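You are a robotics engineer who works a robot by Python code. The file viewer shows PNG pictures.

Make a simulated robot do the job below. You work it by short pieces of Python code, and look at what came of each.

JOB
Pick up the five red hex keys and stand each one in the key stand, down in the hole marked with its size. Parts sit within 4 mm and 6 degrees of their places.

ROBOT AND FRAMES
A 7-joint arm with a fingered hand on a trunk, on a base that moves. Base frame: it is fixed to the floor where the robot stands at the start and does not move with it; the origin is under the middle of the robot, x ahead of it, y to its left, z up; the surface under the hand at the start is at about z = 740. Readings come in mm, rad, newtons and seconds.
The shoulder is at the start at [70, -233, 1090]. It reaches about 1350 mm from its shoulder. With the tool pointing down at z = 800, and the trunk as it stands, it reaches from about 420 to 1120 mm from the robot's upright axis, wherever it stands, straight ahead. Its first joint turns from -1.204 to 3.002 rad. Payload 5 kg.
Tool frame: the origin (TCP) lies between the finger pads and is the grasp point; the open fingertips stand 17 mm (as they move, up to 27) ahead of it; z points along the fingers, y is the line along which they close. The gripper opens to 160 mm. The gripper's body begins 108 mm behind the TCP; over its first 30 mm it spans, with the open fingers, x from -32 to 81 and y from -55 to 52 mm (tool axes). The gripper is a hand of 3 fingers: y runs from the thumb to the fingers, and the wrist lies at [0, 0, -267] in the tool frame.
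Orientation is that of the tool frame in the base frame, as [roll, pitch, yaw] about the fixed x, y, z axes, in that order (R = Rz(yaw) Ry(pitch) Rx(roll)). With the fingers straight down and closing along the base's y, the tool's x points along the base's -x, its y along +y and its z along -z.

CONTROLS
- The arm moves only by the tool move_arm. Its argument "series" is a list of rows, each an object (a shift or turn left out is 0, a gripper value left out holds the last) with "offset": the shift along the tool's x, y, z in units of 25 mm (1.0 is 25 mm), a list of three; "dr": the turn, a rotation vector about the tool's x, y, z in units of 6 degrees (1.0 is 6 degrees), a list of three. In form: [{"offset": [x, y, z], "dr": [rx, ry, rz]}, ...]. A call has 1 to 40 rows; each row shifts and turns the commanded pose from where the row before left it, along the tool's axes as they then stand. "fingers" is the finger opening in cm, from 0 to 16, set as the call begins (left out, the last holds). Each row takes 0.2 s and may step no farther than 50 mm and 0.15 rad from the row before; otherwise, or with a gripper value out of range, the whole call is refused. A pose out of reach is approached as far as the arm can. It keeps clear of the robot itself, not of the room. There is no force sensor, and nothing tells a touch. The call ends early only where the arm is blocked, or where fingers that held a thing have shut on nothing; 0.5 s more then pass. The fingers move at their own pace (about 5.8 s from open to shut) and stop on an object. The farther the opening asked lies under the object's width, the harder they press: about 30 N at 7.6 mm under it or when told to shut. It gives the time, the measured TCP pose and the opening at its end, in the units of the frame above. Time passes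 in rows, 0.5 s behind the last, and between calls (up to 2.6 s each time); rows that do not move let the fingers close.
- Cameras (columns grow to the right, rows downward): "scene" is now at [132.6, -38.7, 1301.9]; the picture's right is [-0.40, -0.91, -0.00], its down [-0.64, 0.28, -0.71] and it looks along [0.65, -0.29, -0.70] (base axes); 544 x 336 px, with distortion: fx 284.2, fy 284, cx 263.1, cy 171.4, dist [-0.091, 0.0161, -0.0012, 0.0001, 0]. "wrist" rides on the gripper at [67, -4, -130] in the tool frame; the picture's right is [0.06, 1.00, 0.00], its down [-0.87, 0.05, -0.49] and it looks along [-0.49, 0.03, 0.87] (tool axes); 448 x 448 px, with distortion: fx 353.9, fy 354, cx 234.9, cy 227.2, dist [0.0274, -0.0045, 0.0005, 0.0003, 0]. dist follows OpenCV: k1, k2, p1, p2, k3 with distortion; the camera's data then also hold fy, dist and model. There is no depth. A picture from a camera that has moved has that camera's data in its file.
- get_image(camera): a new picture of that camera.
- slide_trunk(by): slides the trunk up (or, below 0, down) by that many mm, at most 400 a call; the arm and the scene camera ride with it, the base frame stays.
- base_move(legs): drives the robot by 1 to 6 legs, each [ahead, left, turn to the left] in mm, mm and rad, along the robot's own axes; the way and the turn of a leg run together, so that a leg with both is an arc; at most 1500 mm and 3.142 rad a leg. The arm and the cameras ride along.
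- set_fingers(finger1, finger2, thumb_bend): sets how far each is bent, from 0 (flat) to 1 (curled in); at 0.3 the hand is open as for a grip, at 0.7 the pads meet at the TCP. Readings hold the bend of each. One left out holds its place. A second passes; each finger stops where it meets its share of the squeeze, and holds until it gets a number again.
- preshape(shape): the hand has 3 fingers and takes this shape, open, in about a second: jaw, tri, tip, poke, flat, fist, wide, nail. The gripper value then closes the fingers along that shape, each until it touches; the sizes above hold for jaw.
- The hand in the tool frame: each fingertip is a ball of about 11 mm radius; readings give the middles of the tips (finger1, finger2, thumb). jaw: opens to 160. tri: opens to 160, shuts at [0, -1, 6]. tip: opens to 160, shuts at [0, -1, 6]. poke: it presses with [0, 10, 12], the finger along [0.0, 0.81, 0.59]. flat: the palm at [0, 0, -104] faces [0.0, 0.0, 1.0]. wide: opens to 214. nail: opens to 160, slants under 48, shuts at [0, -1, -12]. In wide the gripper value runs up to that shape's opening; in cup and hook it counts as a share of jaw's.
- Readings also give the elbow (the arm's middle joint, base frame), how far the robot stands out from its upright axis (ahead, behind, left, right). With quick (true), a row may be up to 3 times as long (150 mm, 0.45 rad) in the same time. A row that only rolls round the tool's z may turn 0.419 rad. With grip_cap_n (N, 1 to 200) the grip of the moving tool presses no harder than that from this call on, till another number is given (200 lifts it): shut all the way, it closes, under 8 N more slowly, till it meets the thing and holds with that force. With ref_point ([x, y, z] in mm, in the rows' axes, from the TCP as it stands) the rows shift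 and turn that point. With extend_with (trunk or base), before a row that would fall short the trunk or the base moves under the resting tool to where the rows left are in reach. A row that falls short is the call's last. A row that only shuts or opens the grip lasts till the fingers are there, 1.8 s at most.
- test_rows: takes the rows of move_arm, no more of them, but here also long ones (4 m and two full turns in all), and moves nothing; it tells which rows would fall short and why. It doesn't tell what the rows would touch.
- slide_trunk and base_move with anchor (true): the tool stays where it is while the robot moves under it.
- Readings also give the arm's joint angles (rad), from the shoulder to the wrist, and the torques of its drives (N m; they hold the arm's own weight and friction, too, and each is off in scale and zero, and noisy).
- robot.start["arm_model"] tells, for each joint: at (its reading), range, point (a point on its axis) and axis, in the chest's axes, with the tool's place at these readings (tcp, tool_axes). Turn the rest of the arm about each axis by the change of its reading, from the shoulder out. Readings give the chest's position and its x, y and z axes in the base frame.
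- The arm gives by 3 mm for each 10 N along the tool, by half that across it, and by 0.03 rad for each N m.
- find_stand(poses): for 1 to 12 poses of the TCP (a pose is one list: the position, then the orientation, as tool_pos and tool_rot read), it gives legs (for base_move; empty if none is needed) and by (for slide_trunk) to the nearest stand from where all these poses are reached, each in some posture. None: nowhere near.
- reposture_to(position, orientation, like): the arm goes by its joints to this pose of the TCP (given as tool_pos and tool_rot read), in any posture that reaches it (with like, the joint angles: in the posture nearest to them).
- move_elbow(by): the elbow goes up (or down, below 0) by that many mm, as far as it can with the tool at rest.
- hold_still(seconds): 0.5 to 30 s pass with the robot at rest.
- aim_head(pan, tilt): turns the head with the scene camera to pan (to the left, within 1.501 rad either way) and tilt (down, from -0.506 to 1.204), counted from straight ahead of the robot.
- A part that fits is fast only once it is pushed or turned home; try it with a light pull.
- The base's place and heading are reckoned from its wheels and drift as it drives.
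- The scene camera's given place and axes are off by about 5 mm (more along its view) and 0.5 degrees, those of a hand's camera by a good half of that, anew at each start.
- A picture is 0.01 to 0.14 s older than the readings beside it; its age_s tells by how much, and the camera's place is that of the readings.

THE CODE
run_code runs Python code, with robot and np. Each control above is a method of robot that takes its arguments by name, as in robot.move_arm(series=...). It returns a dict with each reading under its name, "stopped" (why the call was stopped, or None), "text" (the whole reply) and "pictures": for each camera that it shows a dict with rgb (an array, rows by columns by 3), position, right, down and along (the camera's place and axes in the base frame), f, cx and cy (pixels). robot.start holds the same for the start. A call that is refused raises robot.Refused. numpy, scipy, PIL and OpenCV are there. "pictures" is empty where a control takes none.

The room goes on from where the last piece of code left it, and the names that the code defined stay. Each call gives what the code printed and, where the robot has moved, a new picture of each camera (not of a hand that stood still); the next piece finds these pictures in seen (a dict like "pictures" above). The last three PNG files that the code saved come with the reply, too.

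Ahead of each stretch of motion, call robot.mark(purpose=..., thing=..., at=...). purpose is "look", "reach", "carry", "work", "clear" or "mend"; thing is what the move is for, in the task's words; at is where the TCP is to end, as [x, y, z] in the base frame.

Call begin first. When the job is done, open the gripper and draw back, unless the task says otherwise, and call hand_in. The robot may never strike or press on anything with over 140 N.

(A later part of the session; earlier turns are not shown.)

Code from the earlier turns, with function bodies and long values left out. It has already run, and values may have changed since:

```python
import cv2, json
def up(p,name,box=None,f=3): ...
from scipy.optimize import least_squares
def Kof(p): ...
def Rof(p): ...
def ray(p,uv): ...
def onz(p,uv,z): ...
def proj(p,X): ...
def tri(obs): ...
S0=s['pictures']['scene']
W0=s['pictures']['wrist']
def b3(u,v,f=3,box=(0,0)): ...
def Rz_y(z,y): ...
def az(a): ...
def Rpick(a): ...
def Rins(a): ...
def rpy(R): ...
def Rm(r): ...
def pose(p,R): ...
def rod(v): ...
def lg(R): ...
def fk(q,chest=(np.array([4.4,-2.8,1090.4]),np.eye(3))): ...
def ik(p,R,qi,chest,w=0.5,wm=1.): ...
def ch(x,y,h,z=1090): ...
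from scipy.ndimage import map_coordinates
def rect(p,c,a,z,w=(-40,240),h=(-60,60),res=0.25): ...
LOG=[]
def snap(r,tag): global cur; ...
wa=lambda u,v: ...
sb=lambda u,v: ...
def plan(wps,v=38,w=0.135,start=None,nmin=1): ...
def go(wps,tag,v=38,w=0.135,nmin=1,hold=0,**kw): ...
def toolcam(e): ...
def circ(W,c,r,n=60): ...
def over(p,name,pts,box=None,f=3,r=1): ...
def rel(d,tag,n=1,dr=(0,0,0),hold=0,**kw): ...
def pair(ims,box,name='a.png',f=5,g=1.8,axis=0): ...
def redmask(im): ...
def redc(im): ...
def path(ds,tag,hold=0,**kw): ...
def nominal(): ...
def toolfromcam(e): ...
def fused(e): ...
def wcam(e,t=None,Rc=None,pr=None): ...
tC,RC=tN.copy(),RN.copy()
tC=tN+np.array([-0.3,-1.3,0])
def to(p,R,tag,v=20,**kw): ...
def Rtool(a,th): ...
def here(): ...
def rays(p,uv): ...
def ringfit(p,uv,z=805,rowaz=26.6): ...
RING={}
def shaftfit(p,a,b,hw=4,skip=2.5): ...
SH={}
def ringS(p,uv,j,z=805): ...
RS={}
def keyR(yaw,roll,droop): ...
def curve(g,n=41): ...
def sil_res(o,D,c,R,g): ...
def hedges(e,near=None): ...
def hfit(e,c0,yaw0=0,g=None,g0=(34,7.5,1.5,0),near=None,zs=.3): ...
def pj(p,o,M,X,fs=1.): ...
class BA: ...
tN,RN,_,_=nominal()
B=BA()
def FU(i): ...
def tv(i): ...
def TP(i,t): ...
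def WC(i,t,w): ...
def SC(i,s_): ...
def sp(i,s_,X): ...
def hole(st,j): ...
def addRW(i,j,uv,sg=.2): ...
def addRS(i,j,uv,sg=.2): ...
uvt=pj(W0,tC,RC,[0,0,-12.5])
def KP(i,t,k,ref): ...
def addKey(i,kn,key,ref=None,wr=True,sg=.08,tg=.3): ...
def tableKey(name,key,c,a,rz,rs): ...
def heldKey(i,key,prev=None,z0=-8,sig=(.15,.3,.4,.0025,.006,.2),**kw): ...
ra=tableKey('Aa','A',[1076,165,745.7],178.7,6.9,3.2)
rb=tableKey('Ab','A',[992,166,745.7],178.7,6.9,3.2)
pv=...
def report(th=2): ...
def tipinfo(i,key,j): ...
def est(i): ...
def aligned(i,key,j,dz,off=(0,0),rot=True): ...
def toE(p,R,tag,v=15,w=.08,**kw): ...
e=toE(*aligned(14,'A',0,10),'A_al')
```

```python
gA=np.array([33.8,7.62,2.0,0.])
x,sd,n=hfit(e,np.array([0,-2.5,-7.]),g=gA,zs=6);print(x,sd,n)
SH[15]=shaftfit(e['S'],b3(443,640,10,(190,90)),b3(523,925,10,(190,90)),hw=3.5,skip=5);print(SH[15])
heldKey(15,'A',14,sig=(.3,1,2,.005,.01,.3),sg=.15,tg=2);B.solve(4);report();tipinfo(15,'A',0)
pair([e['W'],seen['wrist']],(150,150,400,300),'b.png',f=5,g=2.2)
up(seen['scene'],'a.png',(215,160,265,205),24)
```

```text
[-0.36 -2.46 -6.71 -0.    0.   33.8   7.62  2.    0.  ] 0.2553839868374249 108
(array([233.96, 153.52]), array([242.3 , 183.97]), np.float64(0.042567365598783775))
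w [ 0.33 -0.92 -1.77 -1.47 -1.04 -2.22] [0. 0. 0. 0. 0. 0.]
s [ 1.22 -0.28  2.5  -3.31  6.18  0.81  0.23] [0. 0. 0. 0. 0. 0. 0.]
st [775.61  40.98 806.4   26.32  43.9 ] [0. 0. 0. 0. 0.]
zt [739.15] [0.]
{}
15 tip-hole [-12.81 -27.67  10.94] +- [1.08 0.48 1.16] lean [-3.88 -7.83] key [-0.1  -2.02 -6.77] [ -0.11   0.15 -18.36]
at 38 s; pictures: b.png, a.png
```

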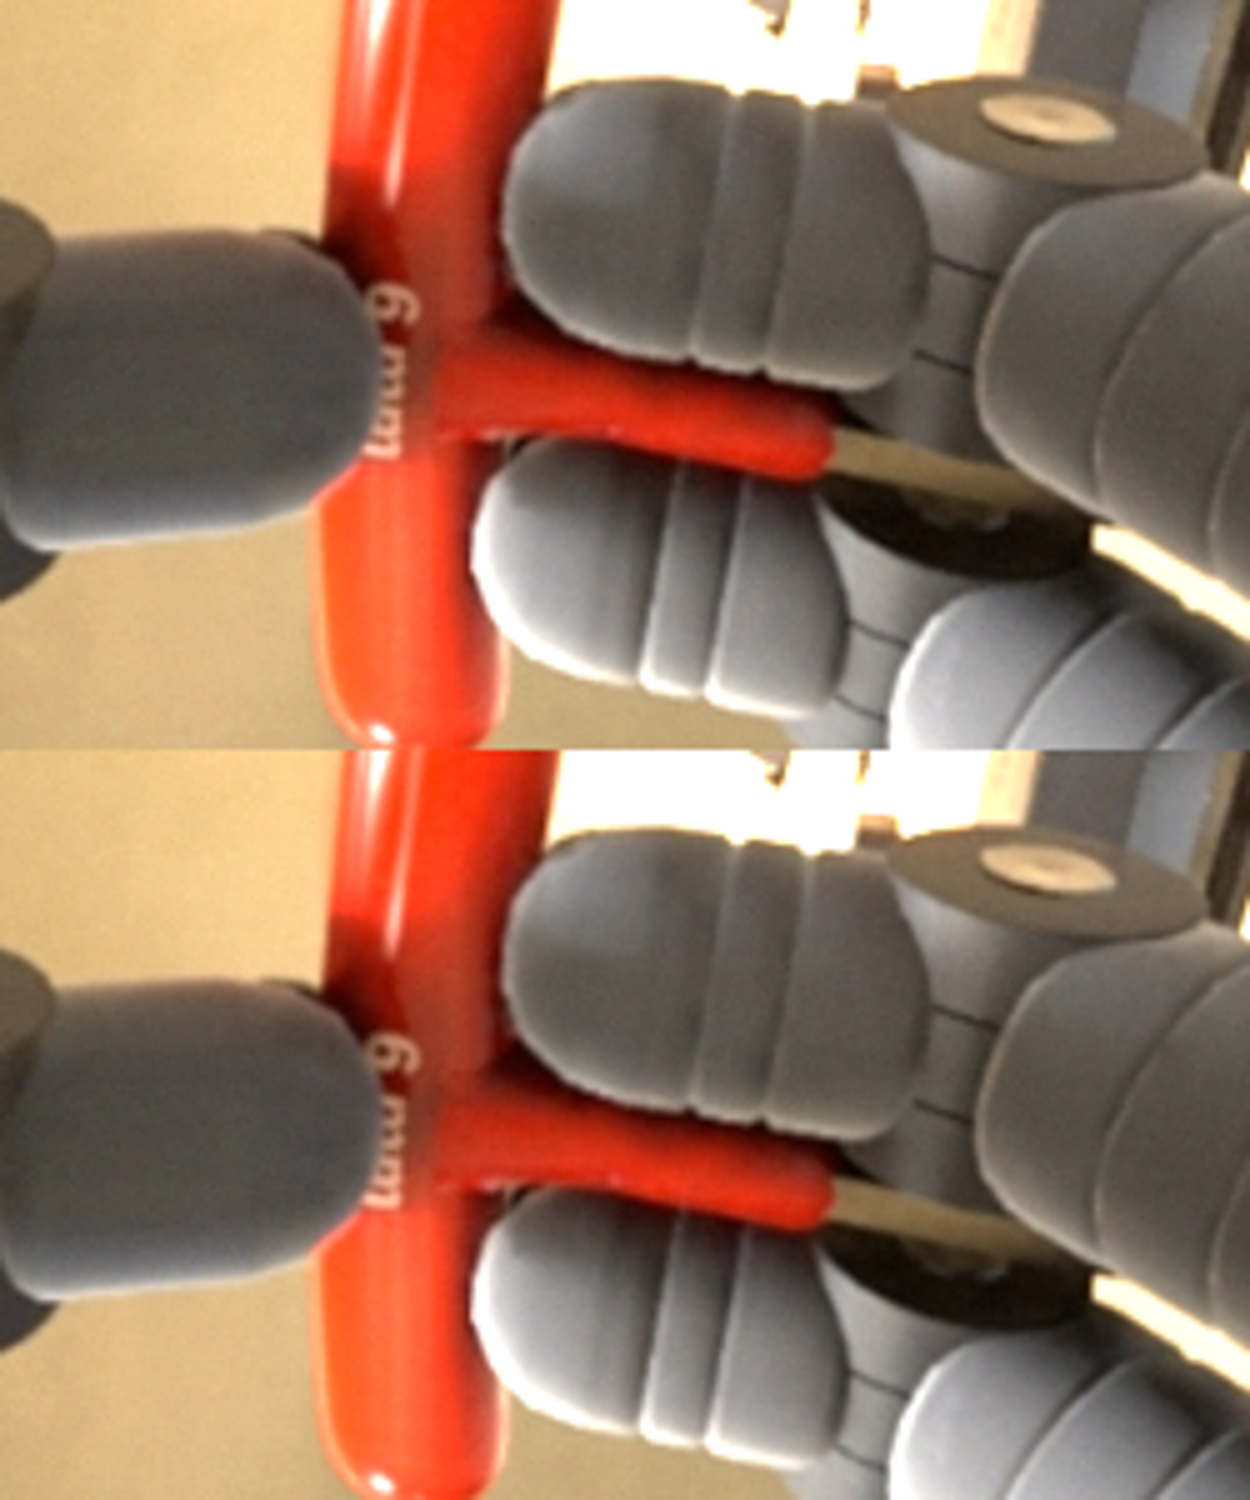

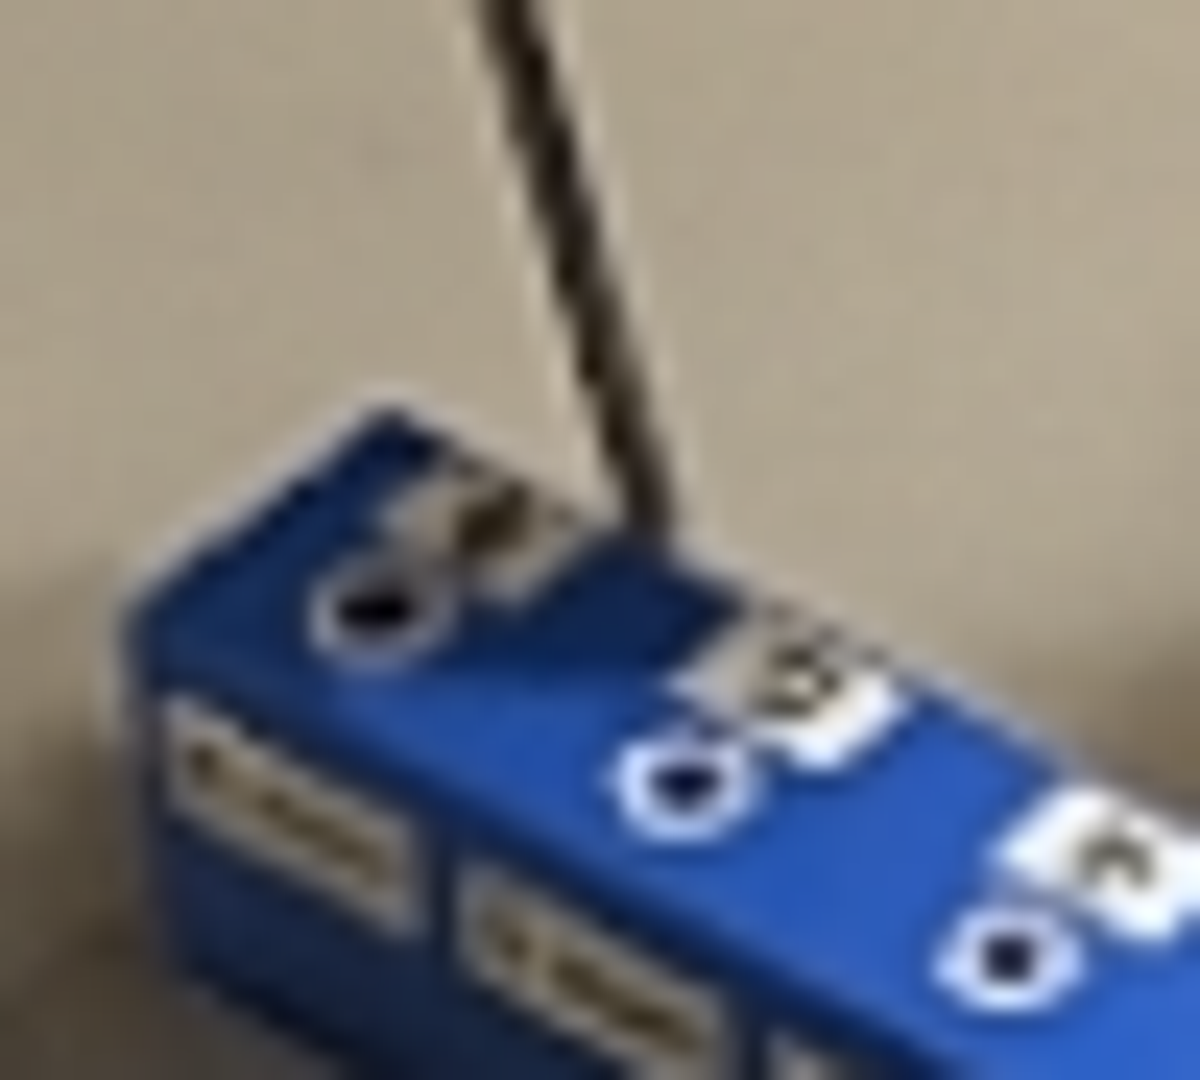

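```python
e=toE(*aligned(15,'A',0,9),'A_al2',grip_cap_n=7)
up(e['S'],'a.png',(190,90,310,220),10);pair([LOG[-2]['W'],e['W']],(120,100,448,320),'b.png',f=3,g=1.4)
```

```text
16 A_al2 stopped None t 38.8 pos [777.7, 47.1, 1015.7] rot [-1.256, -0.002, -0.435] w 8.3 
 tips [[15.5, 14.1, -12.1], [-14.7, 15.1, -12.0], [0.6, -15.4, -13.4]] [0.73, 0.73, 0.59] 
 q [1.667, 1.354, -2.129, 2.199, 0.634, 0.41, -1.723] tau [19.19, -6.58, 20.39, 2.06, 3.29, 0.35, 0.25] 
 elbow [326.8, -516.3, 1086.4] chest [111.8, 253.7, 1089.9]
 fused [ 778.42   47.65 1015.87] err [-0.26  0.31  0.16] [-6.74 -0.56  1.06]
at 39 s; pictures: scene, wrist, a.png, b.png
```

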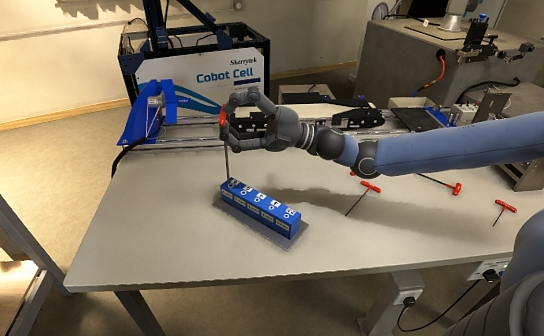

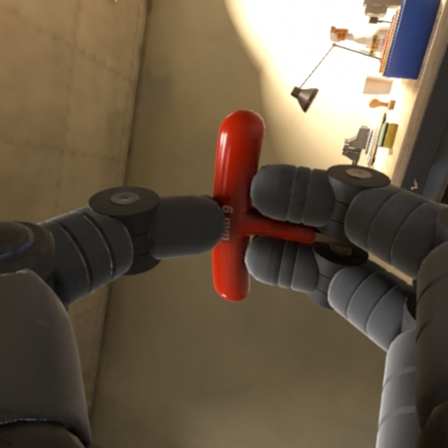

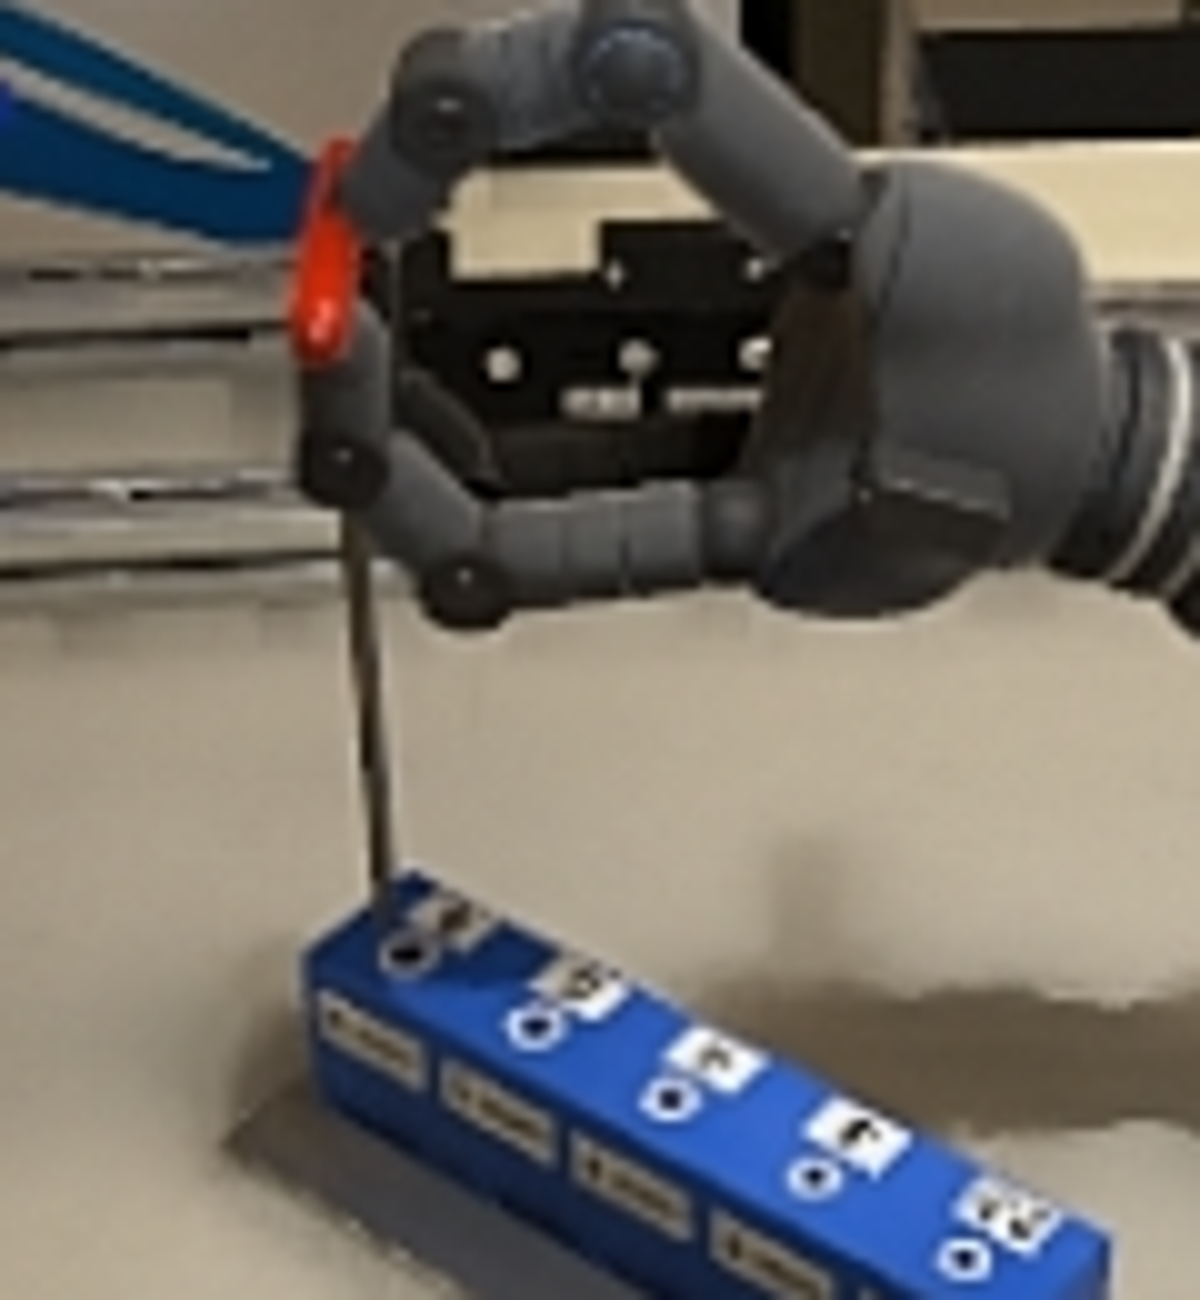

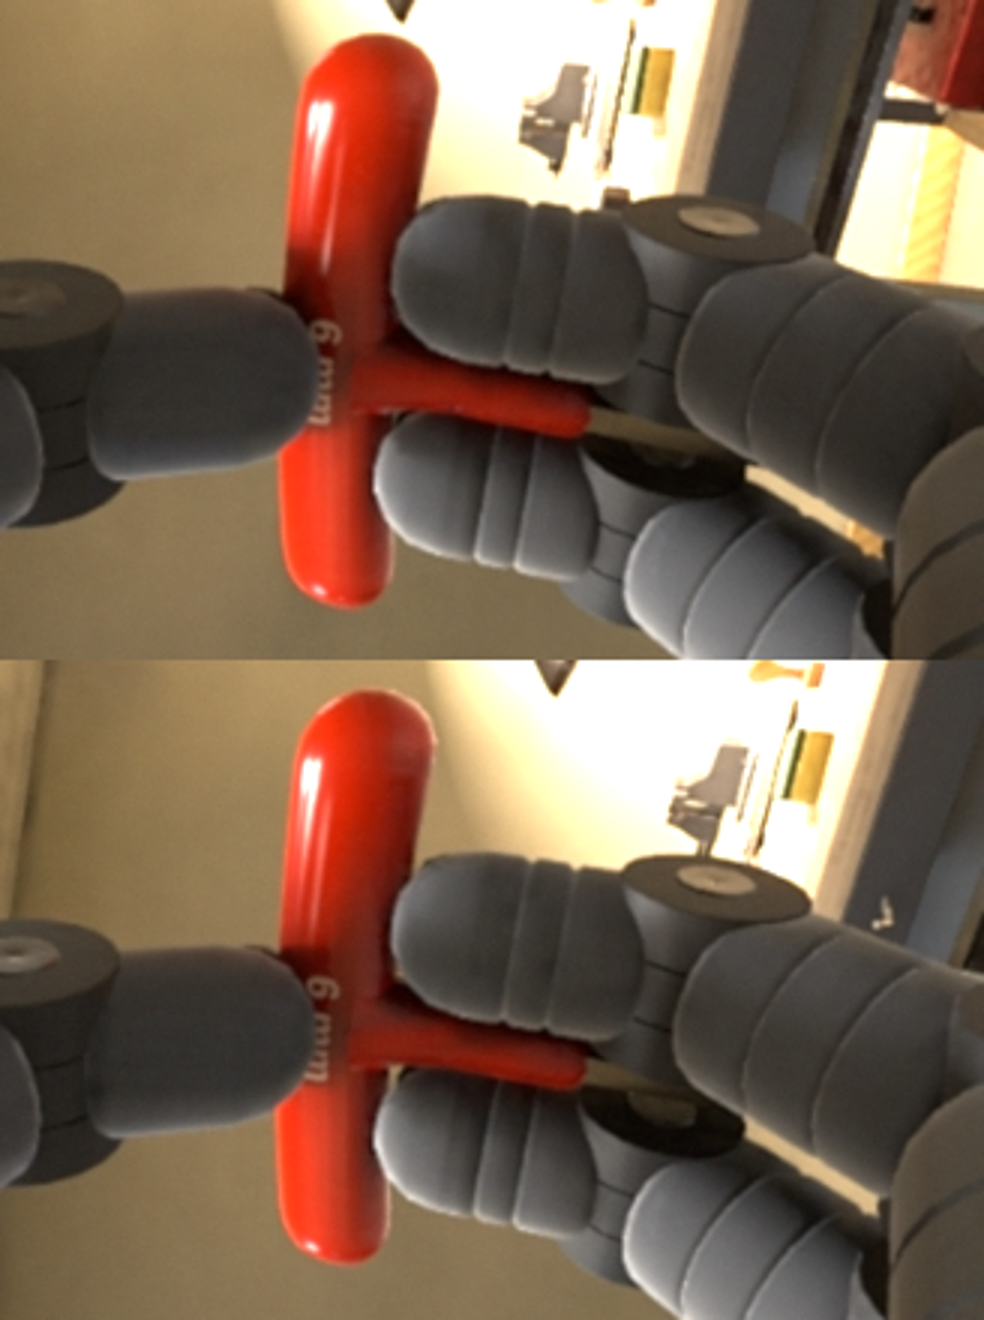

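```python
def predline(i,key,ts=(50,None)):
    c,R=KP(i,B.v['t',i],B.v['k',i],None);return sp(i,B.v['s'],[c+R[:,1]*(B.v['g',key][0] if t is None else t) for t in ts])
def tipB(i,chn=2):
    a,b,sd=SH[i];G=LOG[i]['S']['rgb'][...,chn].astype(float);t=(b-a)/np.linalg.norm(b-a);ss=np.arange(-6,6,.5);P=b+np.outer(ss,t);print(np.c_[P[:,1],map_coordinates(G,P.T[::-1],order=1)].T.round(1))
x,sd,n=hfit(e,np.array([0,-2.5,-6.]),g=gA,zs=6);print(x,sd,n)
SH[16]=shaftfit(e['S'],b3(362,615,10,(190,90)),b3(384,915,10,(190,90)),hw=3.5,skip=5);print(SH[16])
heldKey(16,'A',15,sig=(.3,1,2,.004,.01,.3),sg=.15,tg=2)
for j in range(1,5):addRS(16,j,ringS(e['S'],sp(16,B.v['s'],hole(B.v['st'],j))[0],j)[0])
B.solve(4);report();tipinfo(16,'A',0);tipB(16);print(predline(16,'A'))
over(e['S'],'a.png',np.vstack([predline(16,'A',(150,175,None)),sp(16,B.v['s'],hole(B.v['st'],0))]),(210,160,255,200),28,3)
c,Rk=KP(16,B.v['t',16],B.v['k',16],None);Wg=dict(e['W']);Wg['rgb']=np.clip(Wg['rgb']*2.5,0,255).astype(np.uint8)
over(Wg,'b.png',pj(W0,*WC(16,B.v['t',16],B.v['w']),[c+Rk[:,1]*t for t in range(0,90,3)]),(220,190,420,290),8,2)
```

```text
[-0.42 -3.   -5.56 -0.    0.   33.8   7.62  2.    0.  ] 0.24305707171265034 112
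(array([225.64, 151.06]), array([228.32, 183.36]), np.float64(0.04476004751788223))
w [ 0.32 -0.84 -1.86 -1.35 -0.9  -1.81] [0. 0. 0. 0. 0. 0.]
s [ 1.61 -0.56  2.39 -3.85  5.8   1.68  0.23] [0. 0. 0. 0. 0. 0. 0.]
st [775.55  40.95 806.32  26.29  43.91] [0. 0. 0. 0. 0.]
zt [739.23] [0.]
{}
16 tip-hole [2.65 4.   9.91] +- [1.02 0.49 1.18] lean [0.72 0.94] key [ 0.06 -2.56 -6.17] [ -0.19   0.21 -16.87]
[[177.4 177.9 178.4 178.9 179.4 179.9 180.4 180.9 181.4 181.9 182.4 182.9 183.4 183.9 184.4 184.9 185.4 185.8 186.3 186.8 187.3 187.8 188.3 188.8]
 [ 43.1  43.3  44.9  47.3  47.9  49.   50.8  52.7  53.8  54.1  58.6  65.9  78.1  90.7  90.7  82.9  90.2 106.8 110.6 110.4 111.6 112.4 114.8 117.7]]
[[224.31 132.88]
 [228.2  182.1 ]]
at 39 s; pictures: a.png, b.png
```

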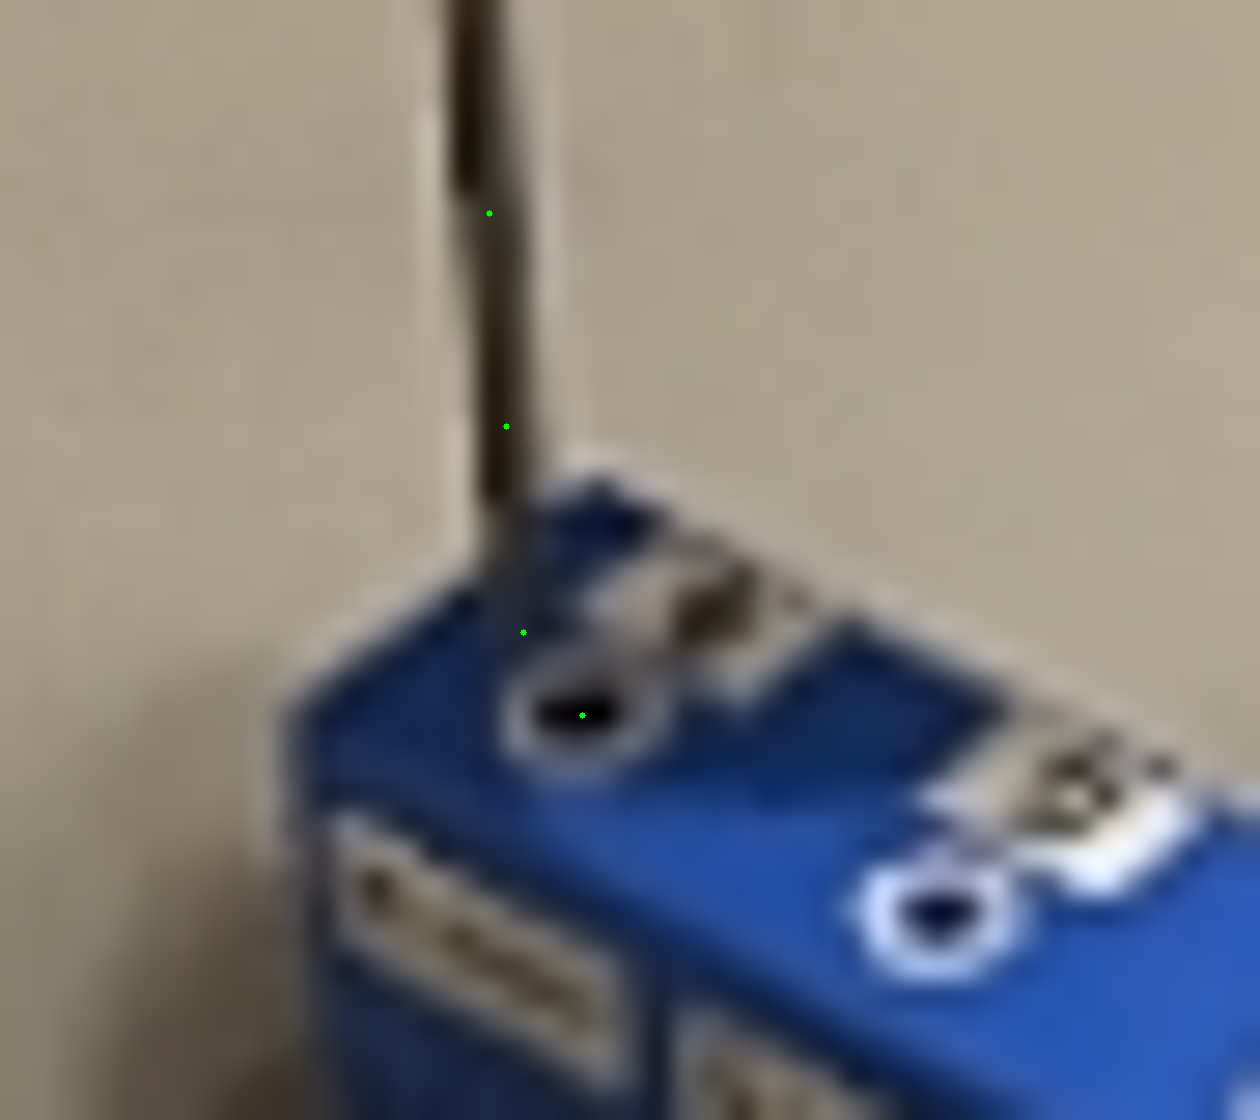

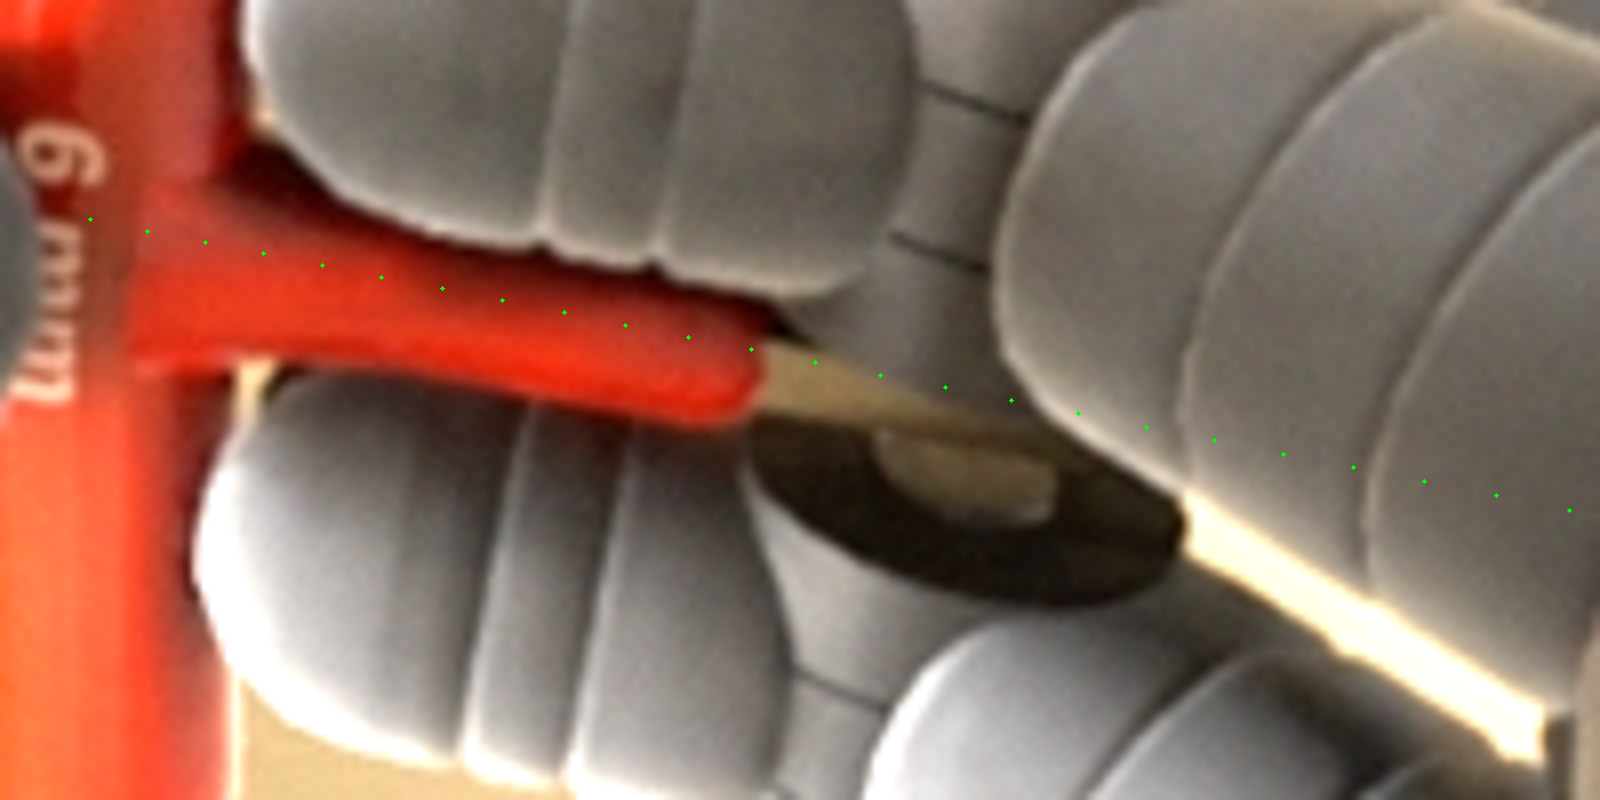

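```python
def look(key,j,g,sig=(.2,.5,.8,.003,.006,.1),s0=105,show=True):
    i=len(LOG)-1;e=LOG[i];k=B.v['k',i-1]
    x,sd,n=hfit(e,k[:3].copy(),g=g,zs=6);print('handle',x[:3],np.degrees(x[3]),round(sd,2))
    tv(i);B.var(('k',i),[0,-2,-7,0,0,0],[3,3,2,.05,.02,.5]);B.v['k',i]=k.copy()
    a,b=predline(i,key,(s0,None));SH[i]=shaftfit(e['S'],a,b,hw=3.5,skip=SKIP)
    heldKey(i,key,i-1,sig=sig,sg=.15,tg=30)
    for jj in range(j+1,5):addRS(i,jj,ringS(e['S'],sp(i,B.v['s'],hole(B.v['st'],jj))[0],jj)[0],.3)
    B.solve(3);r=tipinfo(i,key,j)
    if show:
        h=sp(i,B.v['s'],hole(B.v['st'],j))[0];u,v=int(h[0]),int(h[1])
        over(e['S'],'a.png',np.vstack([predline(i,key,(B.v['g',key][0]-50,B.v['g',key][0]-25,None)),h]),(u-22,v-26,u+22,v+14),24,2)
        pair([LOG[-2]['W'],e['W']],(120,100,448,320),'b.png',f=3,g=1.4)
    return r
SKIP=8
e=rel([-2.55,-3.75,-7.4],'A_al3',n=2)
look('A',0,gA)
```

```text
17 A_al3 stopped None t 39.6 pos [776.0, 42.7, 1008.1] rot [-1.256, -0.002, -0.435] w 8.4 
 tips [[15.5, 14.1, -12.1], [-14.7, 15.1, -12.0], [0.2, -17.8, -13.5]] [0.73, 0.73, 0.59] 
 q [1.653, 1.36, -2.133, 2.196, 0.642, 0.422, -1.731] tau [19.72, -4.89, 20.95, 1.81, 3.32, 0.62, 0.21] 
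 elbow [323.4, -517.5, 1082.2] chest [111.8, 253.6, 1089.9]
 cam [784.6 -96.7 971.2] [  66.47   -2.81 -128.23]
handle [-0.44 -3.12 -5.44] -0.08984974179900995 0.23
17 tip-hole [1.33 0.52 1.74] +- [0.97 0.48 1.18] lean [0.86 1.07] key [ 0.07 -2.66 -6.03] [ -0.19   0.2  -16.74]
at 40 s; pictures: scene, wrist, a.png, b.png
```

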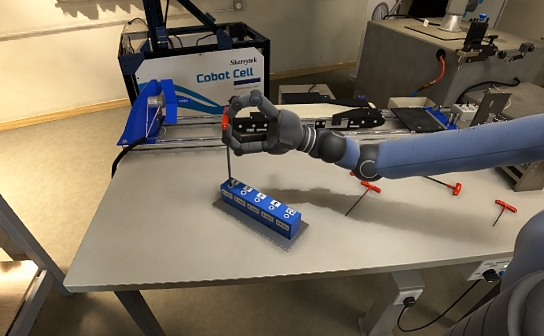

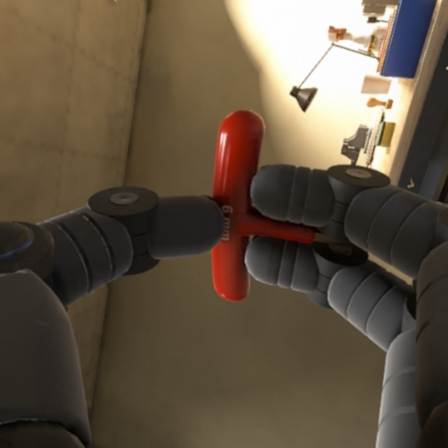

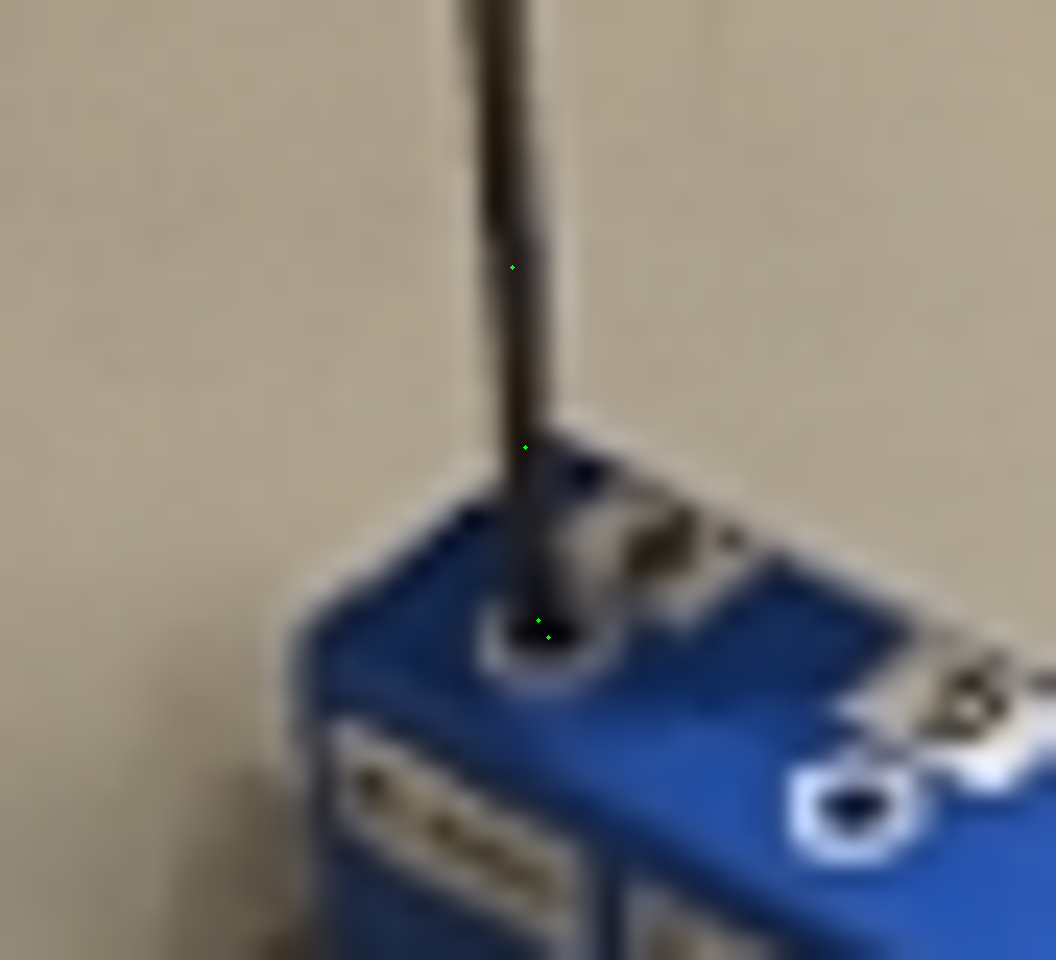

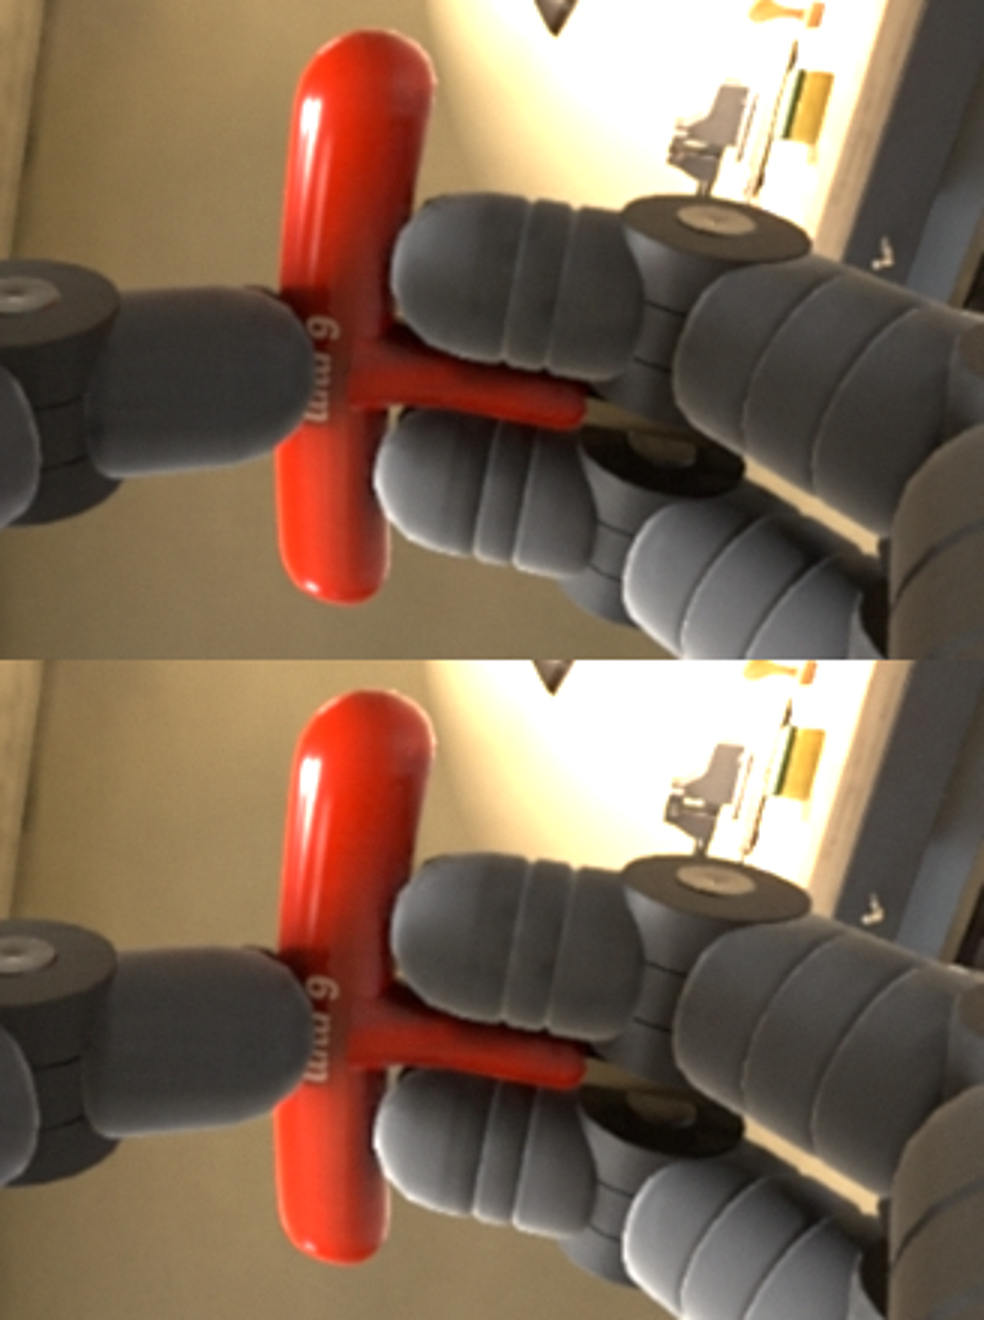

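```python
e=path([[-0.9,-0.5,-0.5],[0,0,-1.5],[0,0,-1.7]],'A_in1')
look('A',0,gA)
```

```text
18 A_in1 stopped None t 40.5 pos [776.0, 43.1, 1006.1] rot [-1.256, -0.002, -0.435] w 8.4 
 tips [[15.5, 14.1, -12.1], [-14.7, 15.1, -12.0], [0.2, -17.8, -13.5]] [0.73, 0.73, 0.59] 
 q [1.648, 1.358, -2.135, 2.194, 0.644, 0.424, -1.735] tau [19.26, -5.24, 20.42, 2.47, 3.23, 0.49, 0.19] 
 elbow [325.7, -517.9, 1078.6] chest [111.9, 253.7, 1089.9]
 cam [783.5 -96.8 968.9] [  65.68   -2.81 -129.19]
handle [-0.52 -3.14 -5.16] 0.029376827702983315 0.24
18 tip-hole [ 0.24  0.22 -0.38] +- [0.96 0.48 1.17] lean [0.7  0.97] key [ 0.11 -2.68 -6.05] [ -0.12   0.23 -16.9 ]
at 41 s; pictures: scene, wrist, a.png, b.png
```

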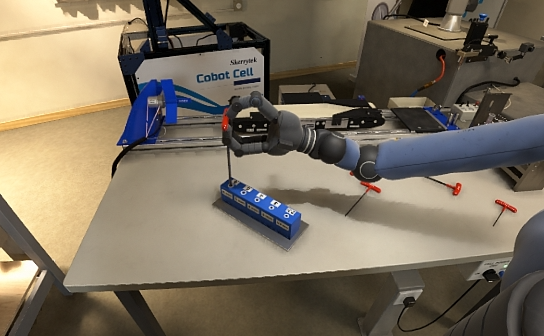

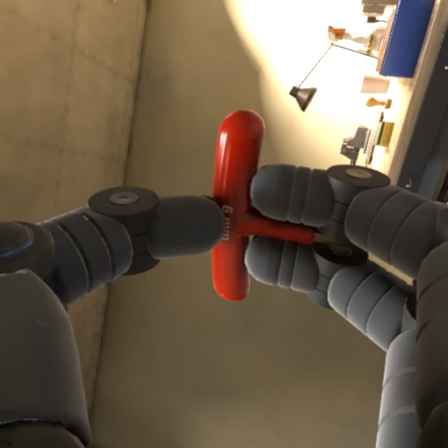

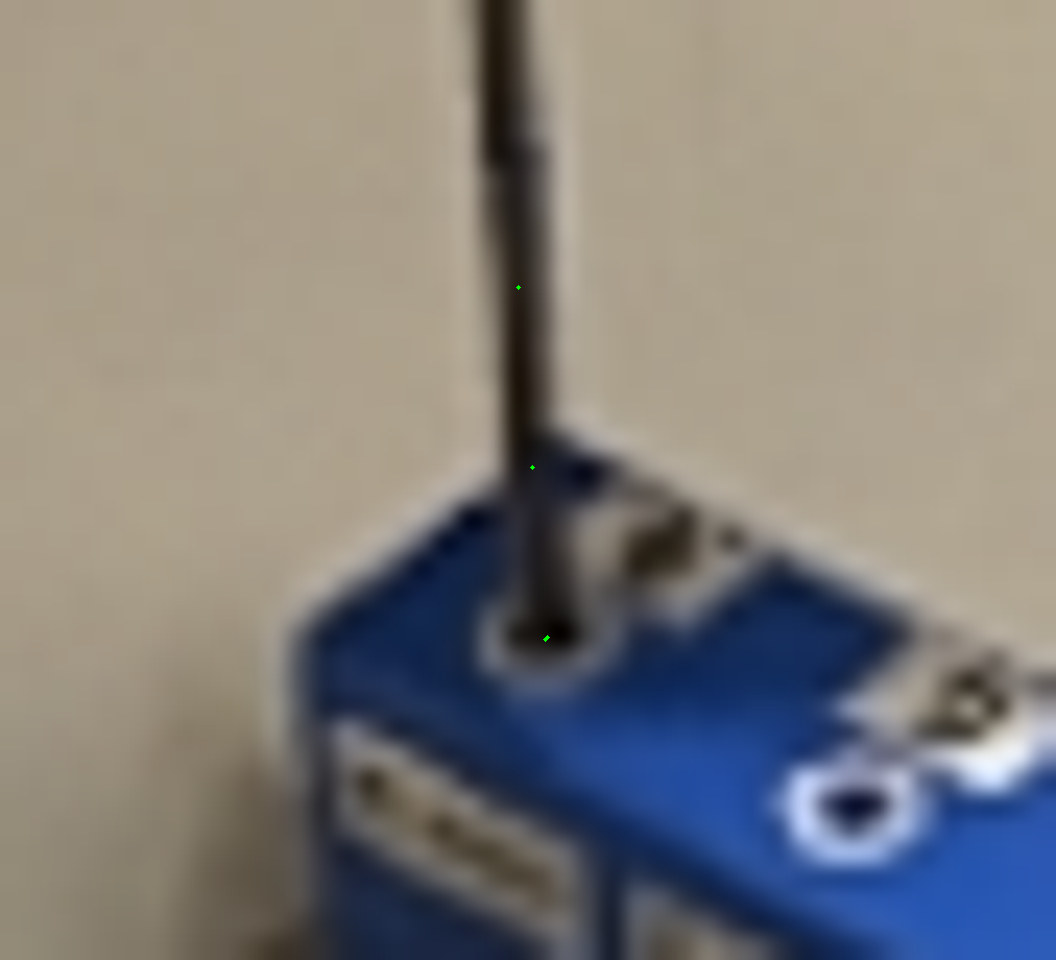

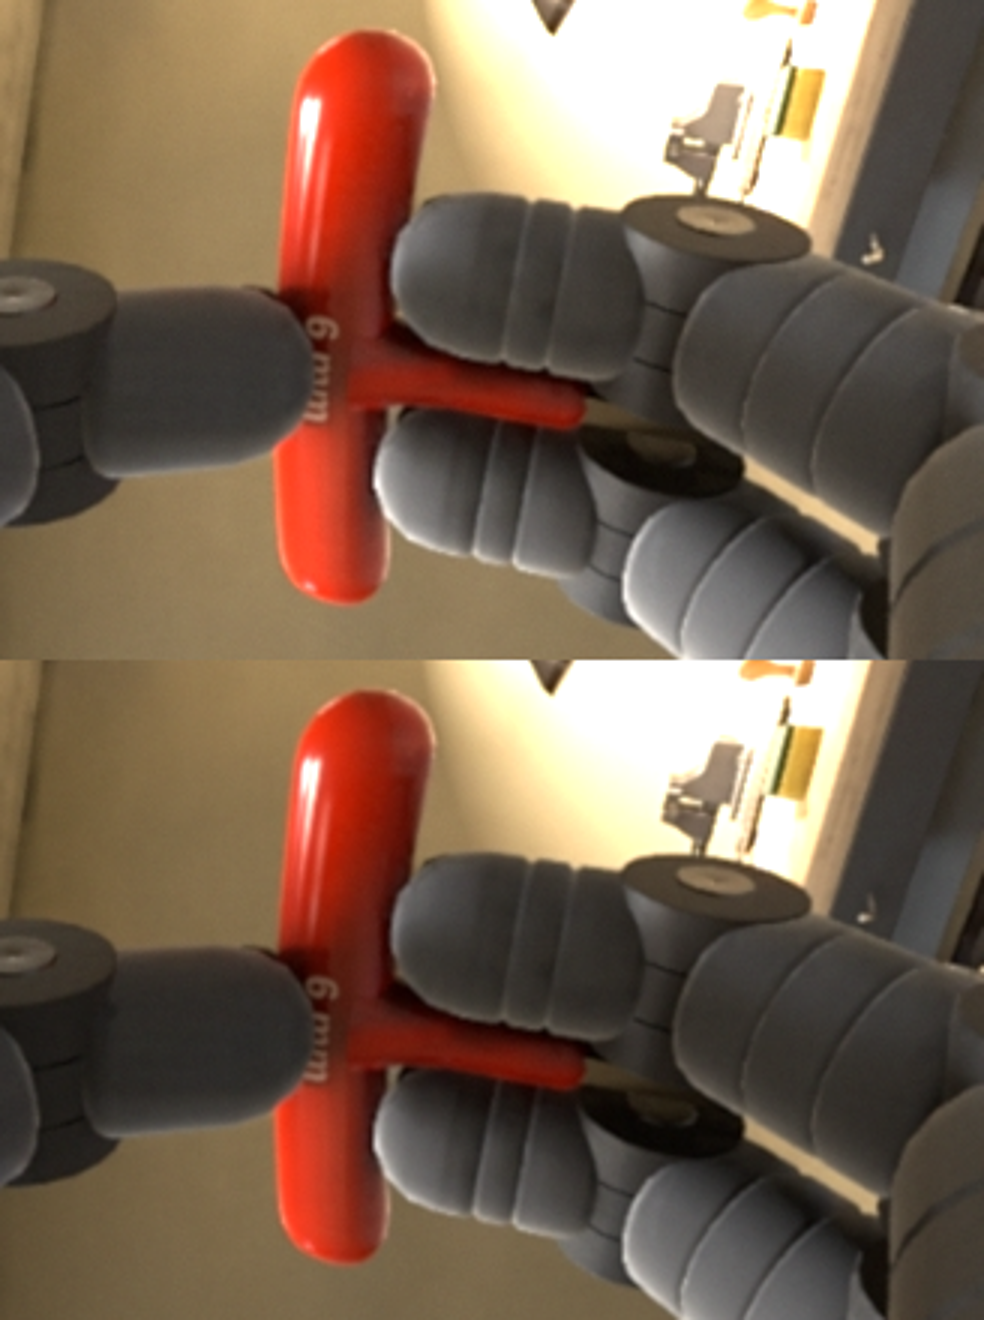

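```python
e=path([[0,0,-1.5],[0,0,-1.5]],'A_in2')
look('A',0,gA)
```

```text
19 A_in2 stopped None t 41.2 pos [775.8, 44.0, 1003.0] rot [-1.256, -0.002, -0.435] w 8.4 
 tips [[15.5, 14.1, -12.1], [-14.7, 15.1, -12.0], [0.2, -17.8, -13.5]] [0.73, 0.73, 0.59] 
 q [1.642, 1.356, -2.135, 2.192, 0.648, 0.428, -1.737] tau [19.03, -5.06, 20.22, 2.72, 3.36, 0.4, 0.11] 
 elbow [323.9, -517.3, 1082.5] chest [111.9, 253.7, 1089.9]
 cam [784.4 -97.7 967. ] [  67.44   -4.31 -129.93]
handle [-0.51 -3.15 -5.08] 0.1915550328730376 0.24
19 tip-hole [-0.04  0.1  -2.89] +- [0.96 0.49 1.17] lean [0.52 0.98] key [ 0.18 -2.69 -6.14] [  0.     0.27 -16.97]
at 41 s; pictures: scene, wrist, a.png, b.png
```

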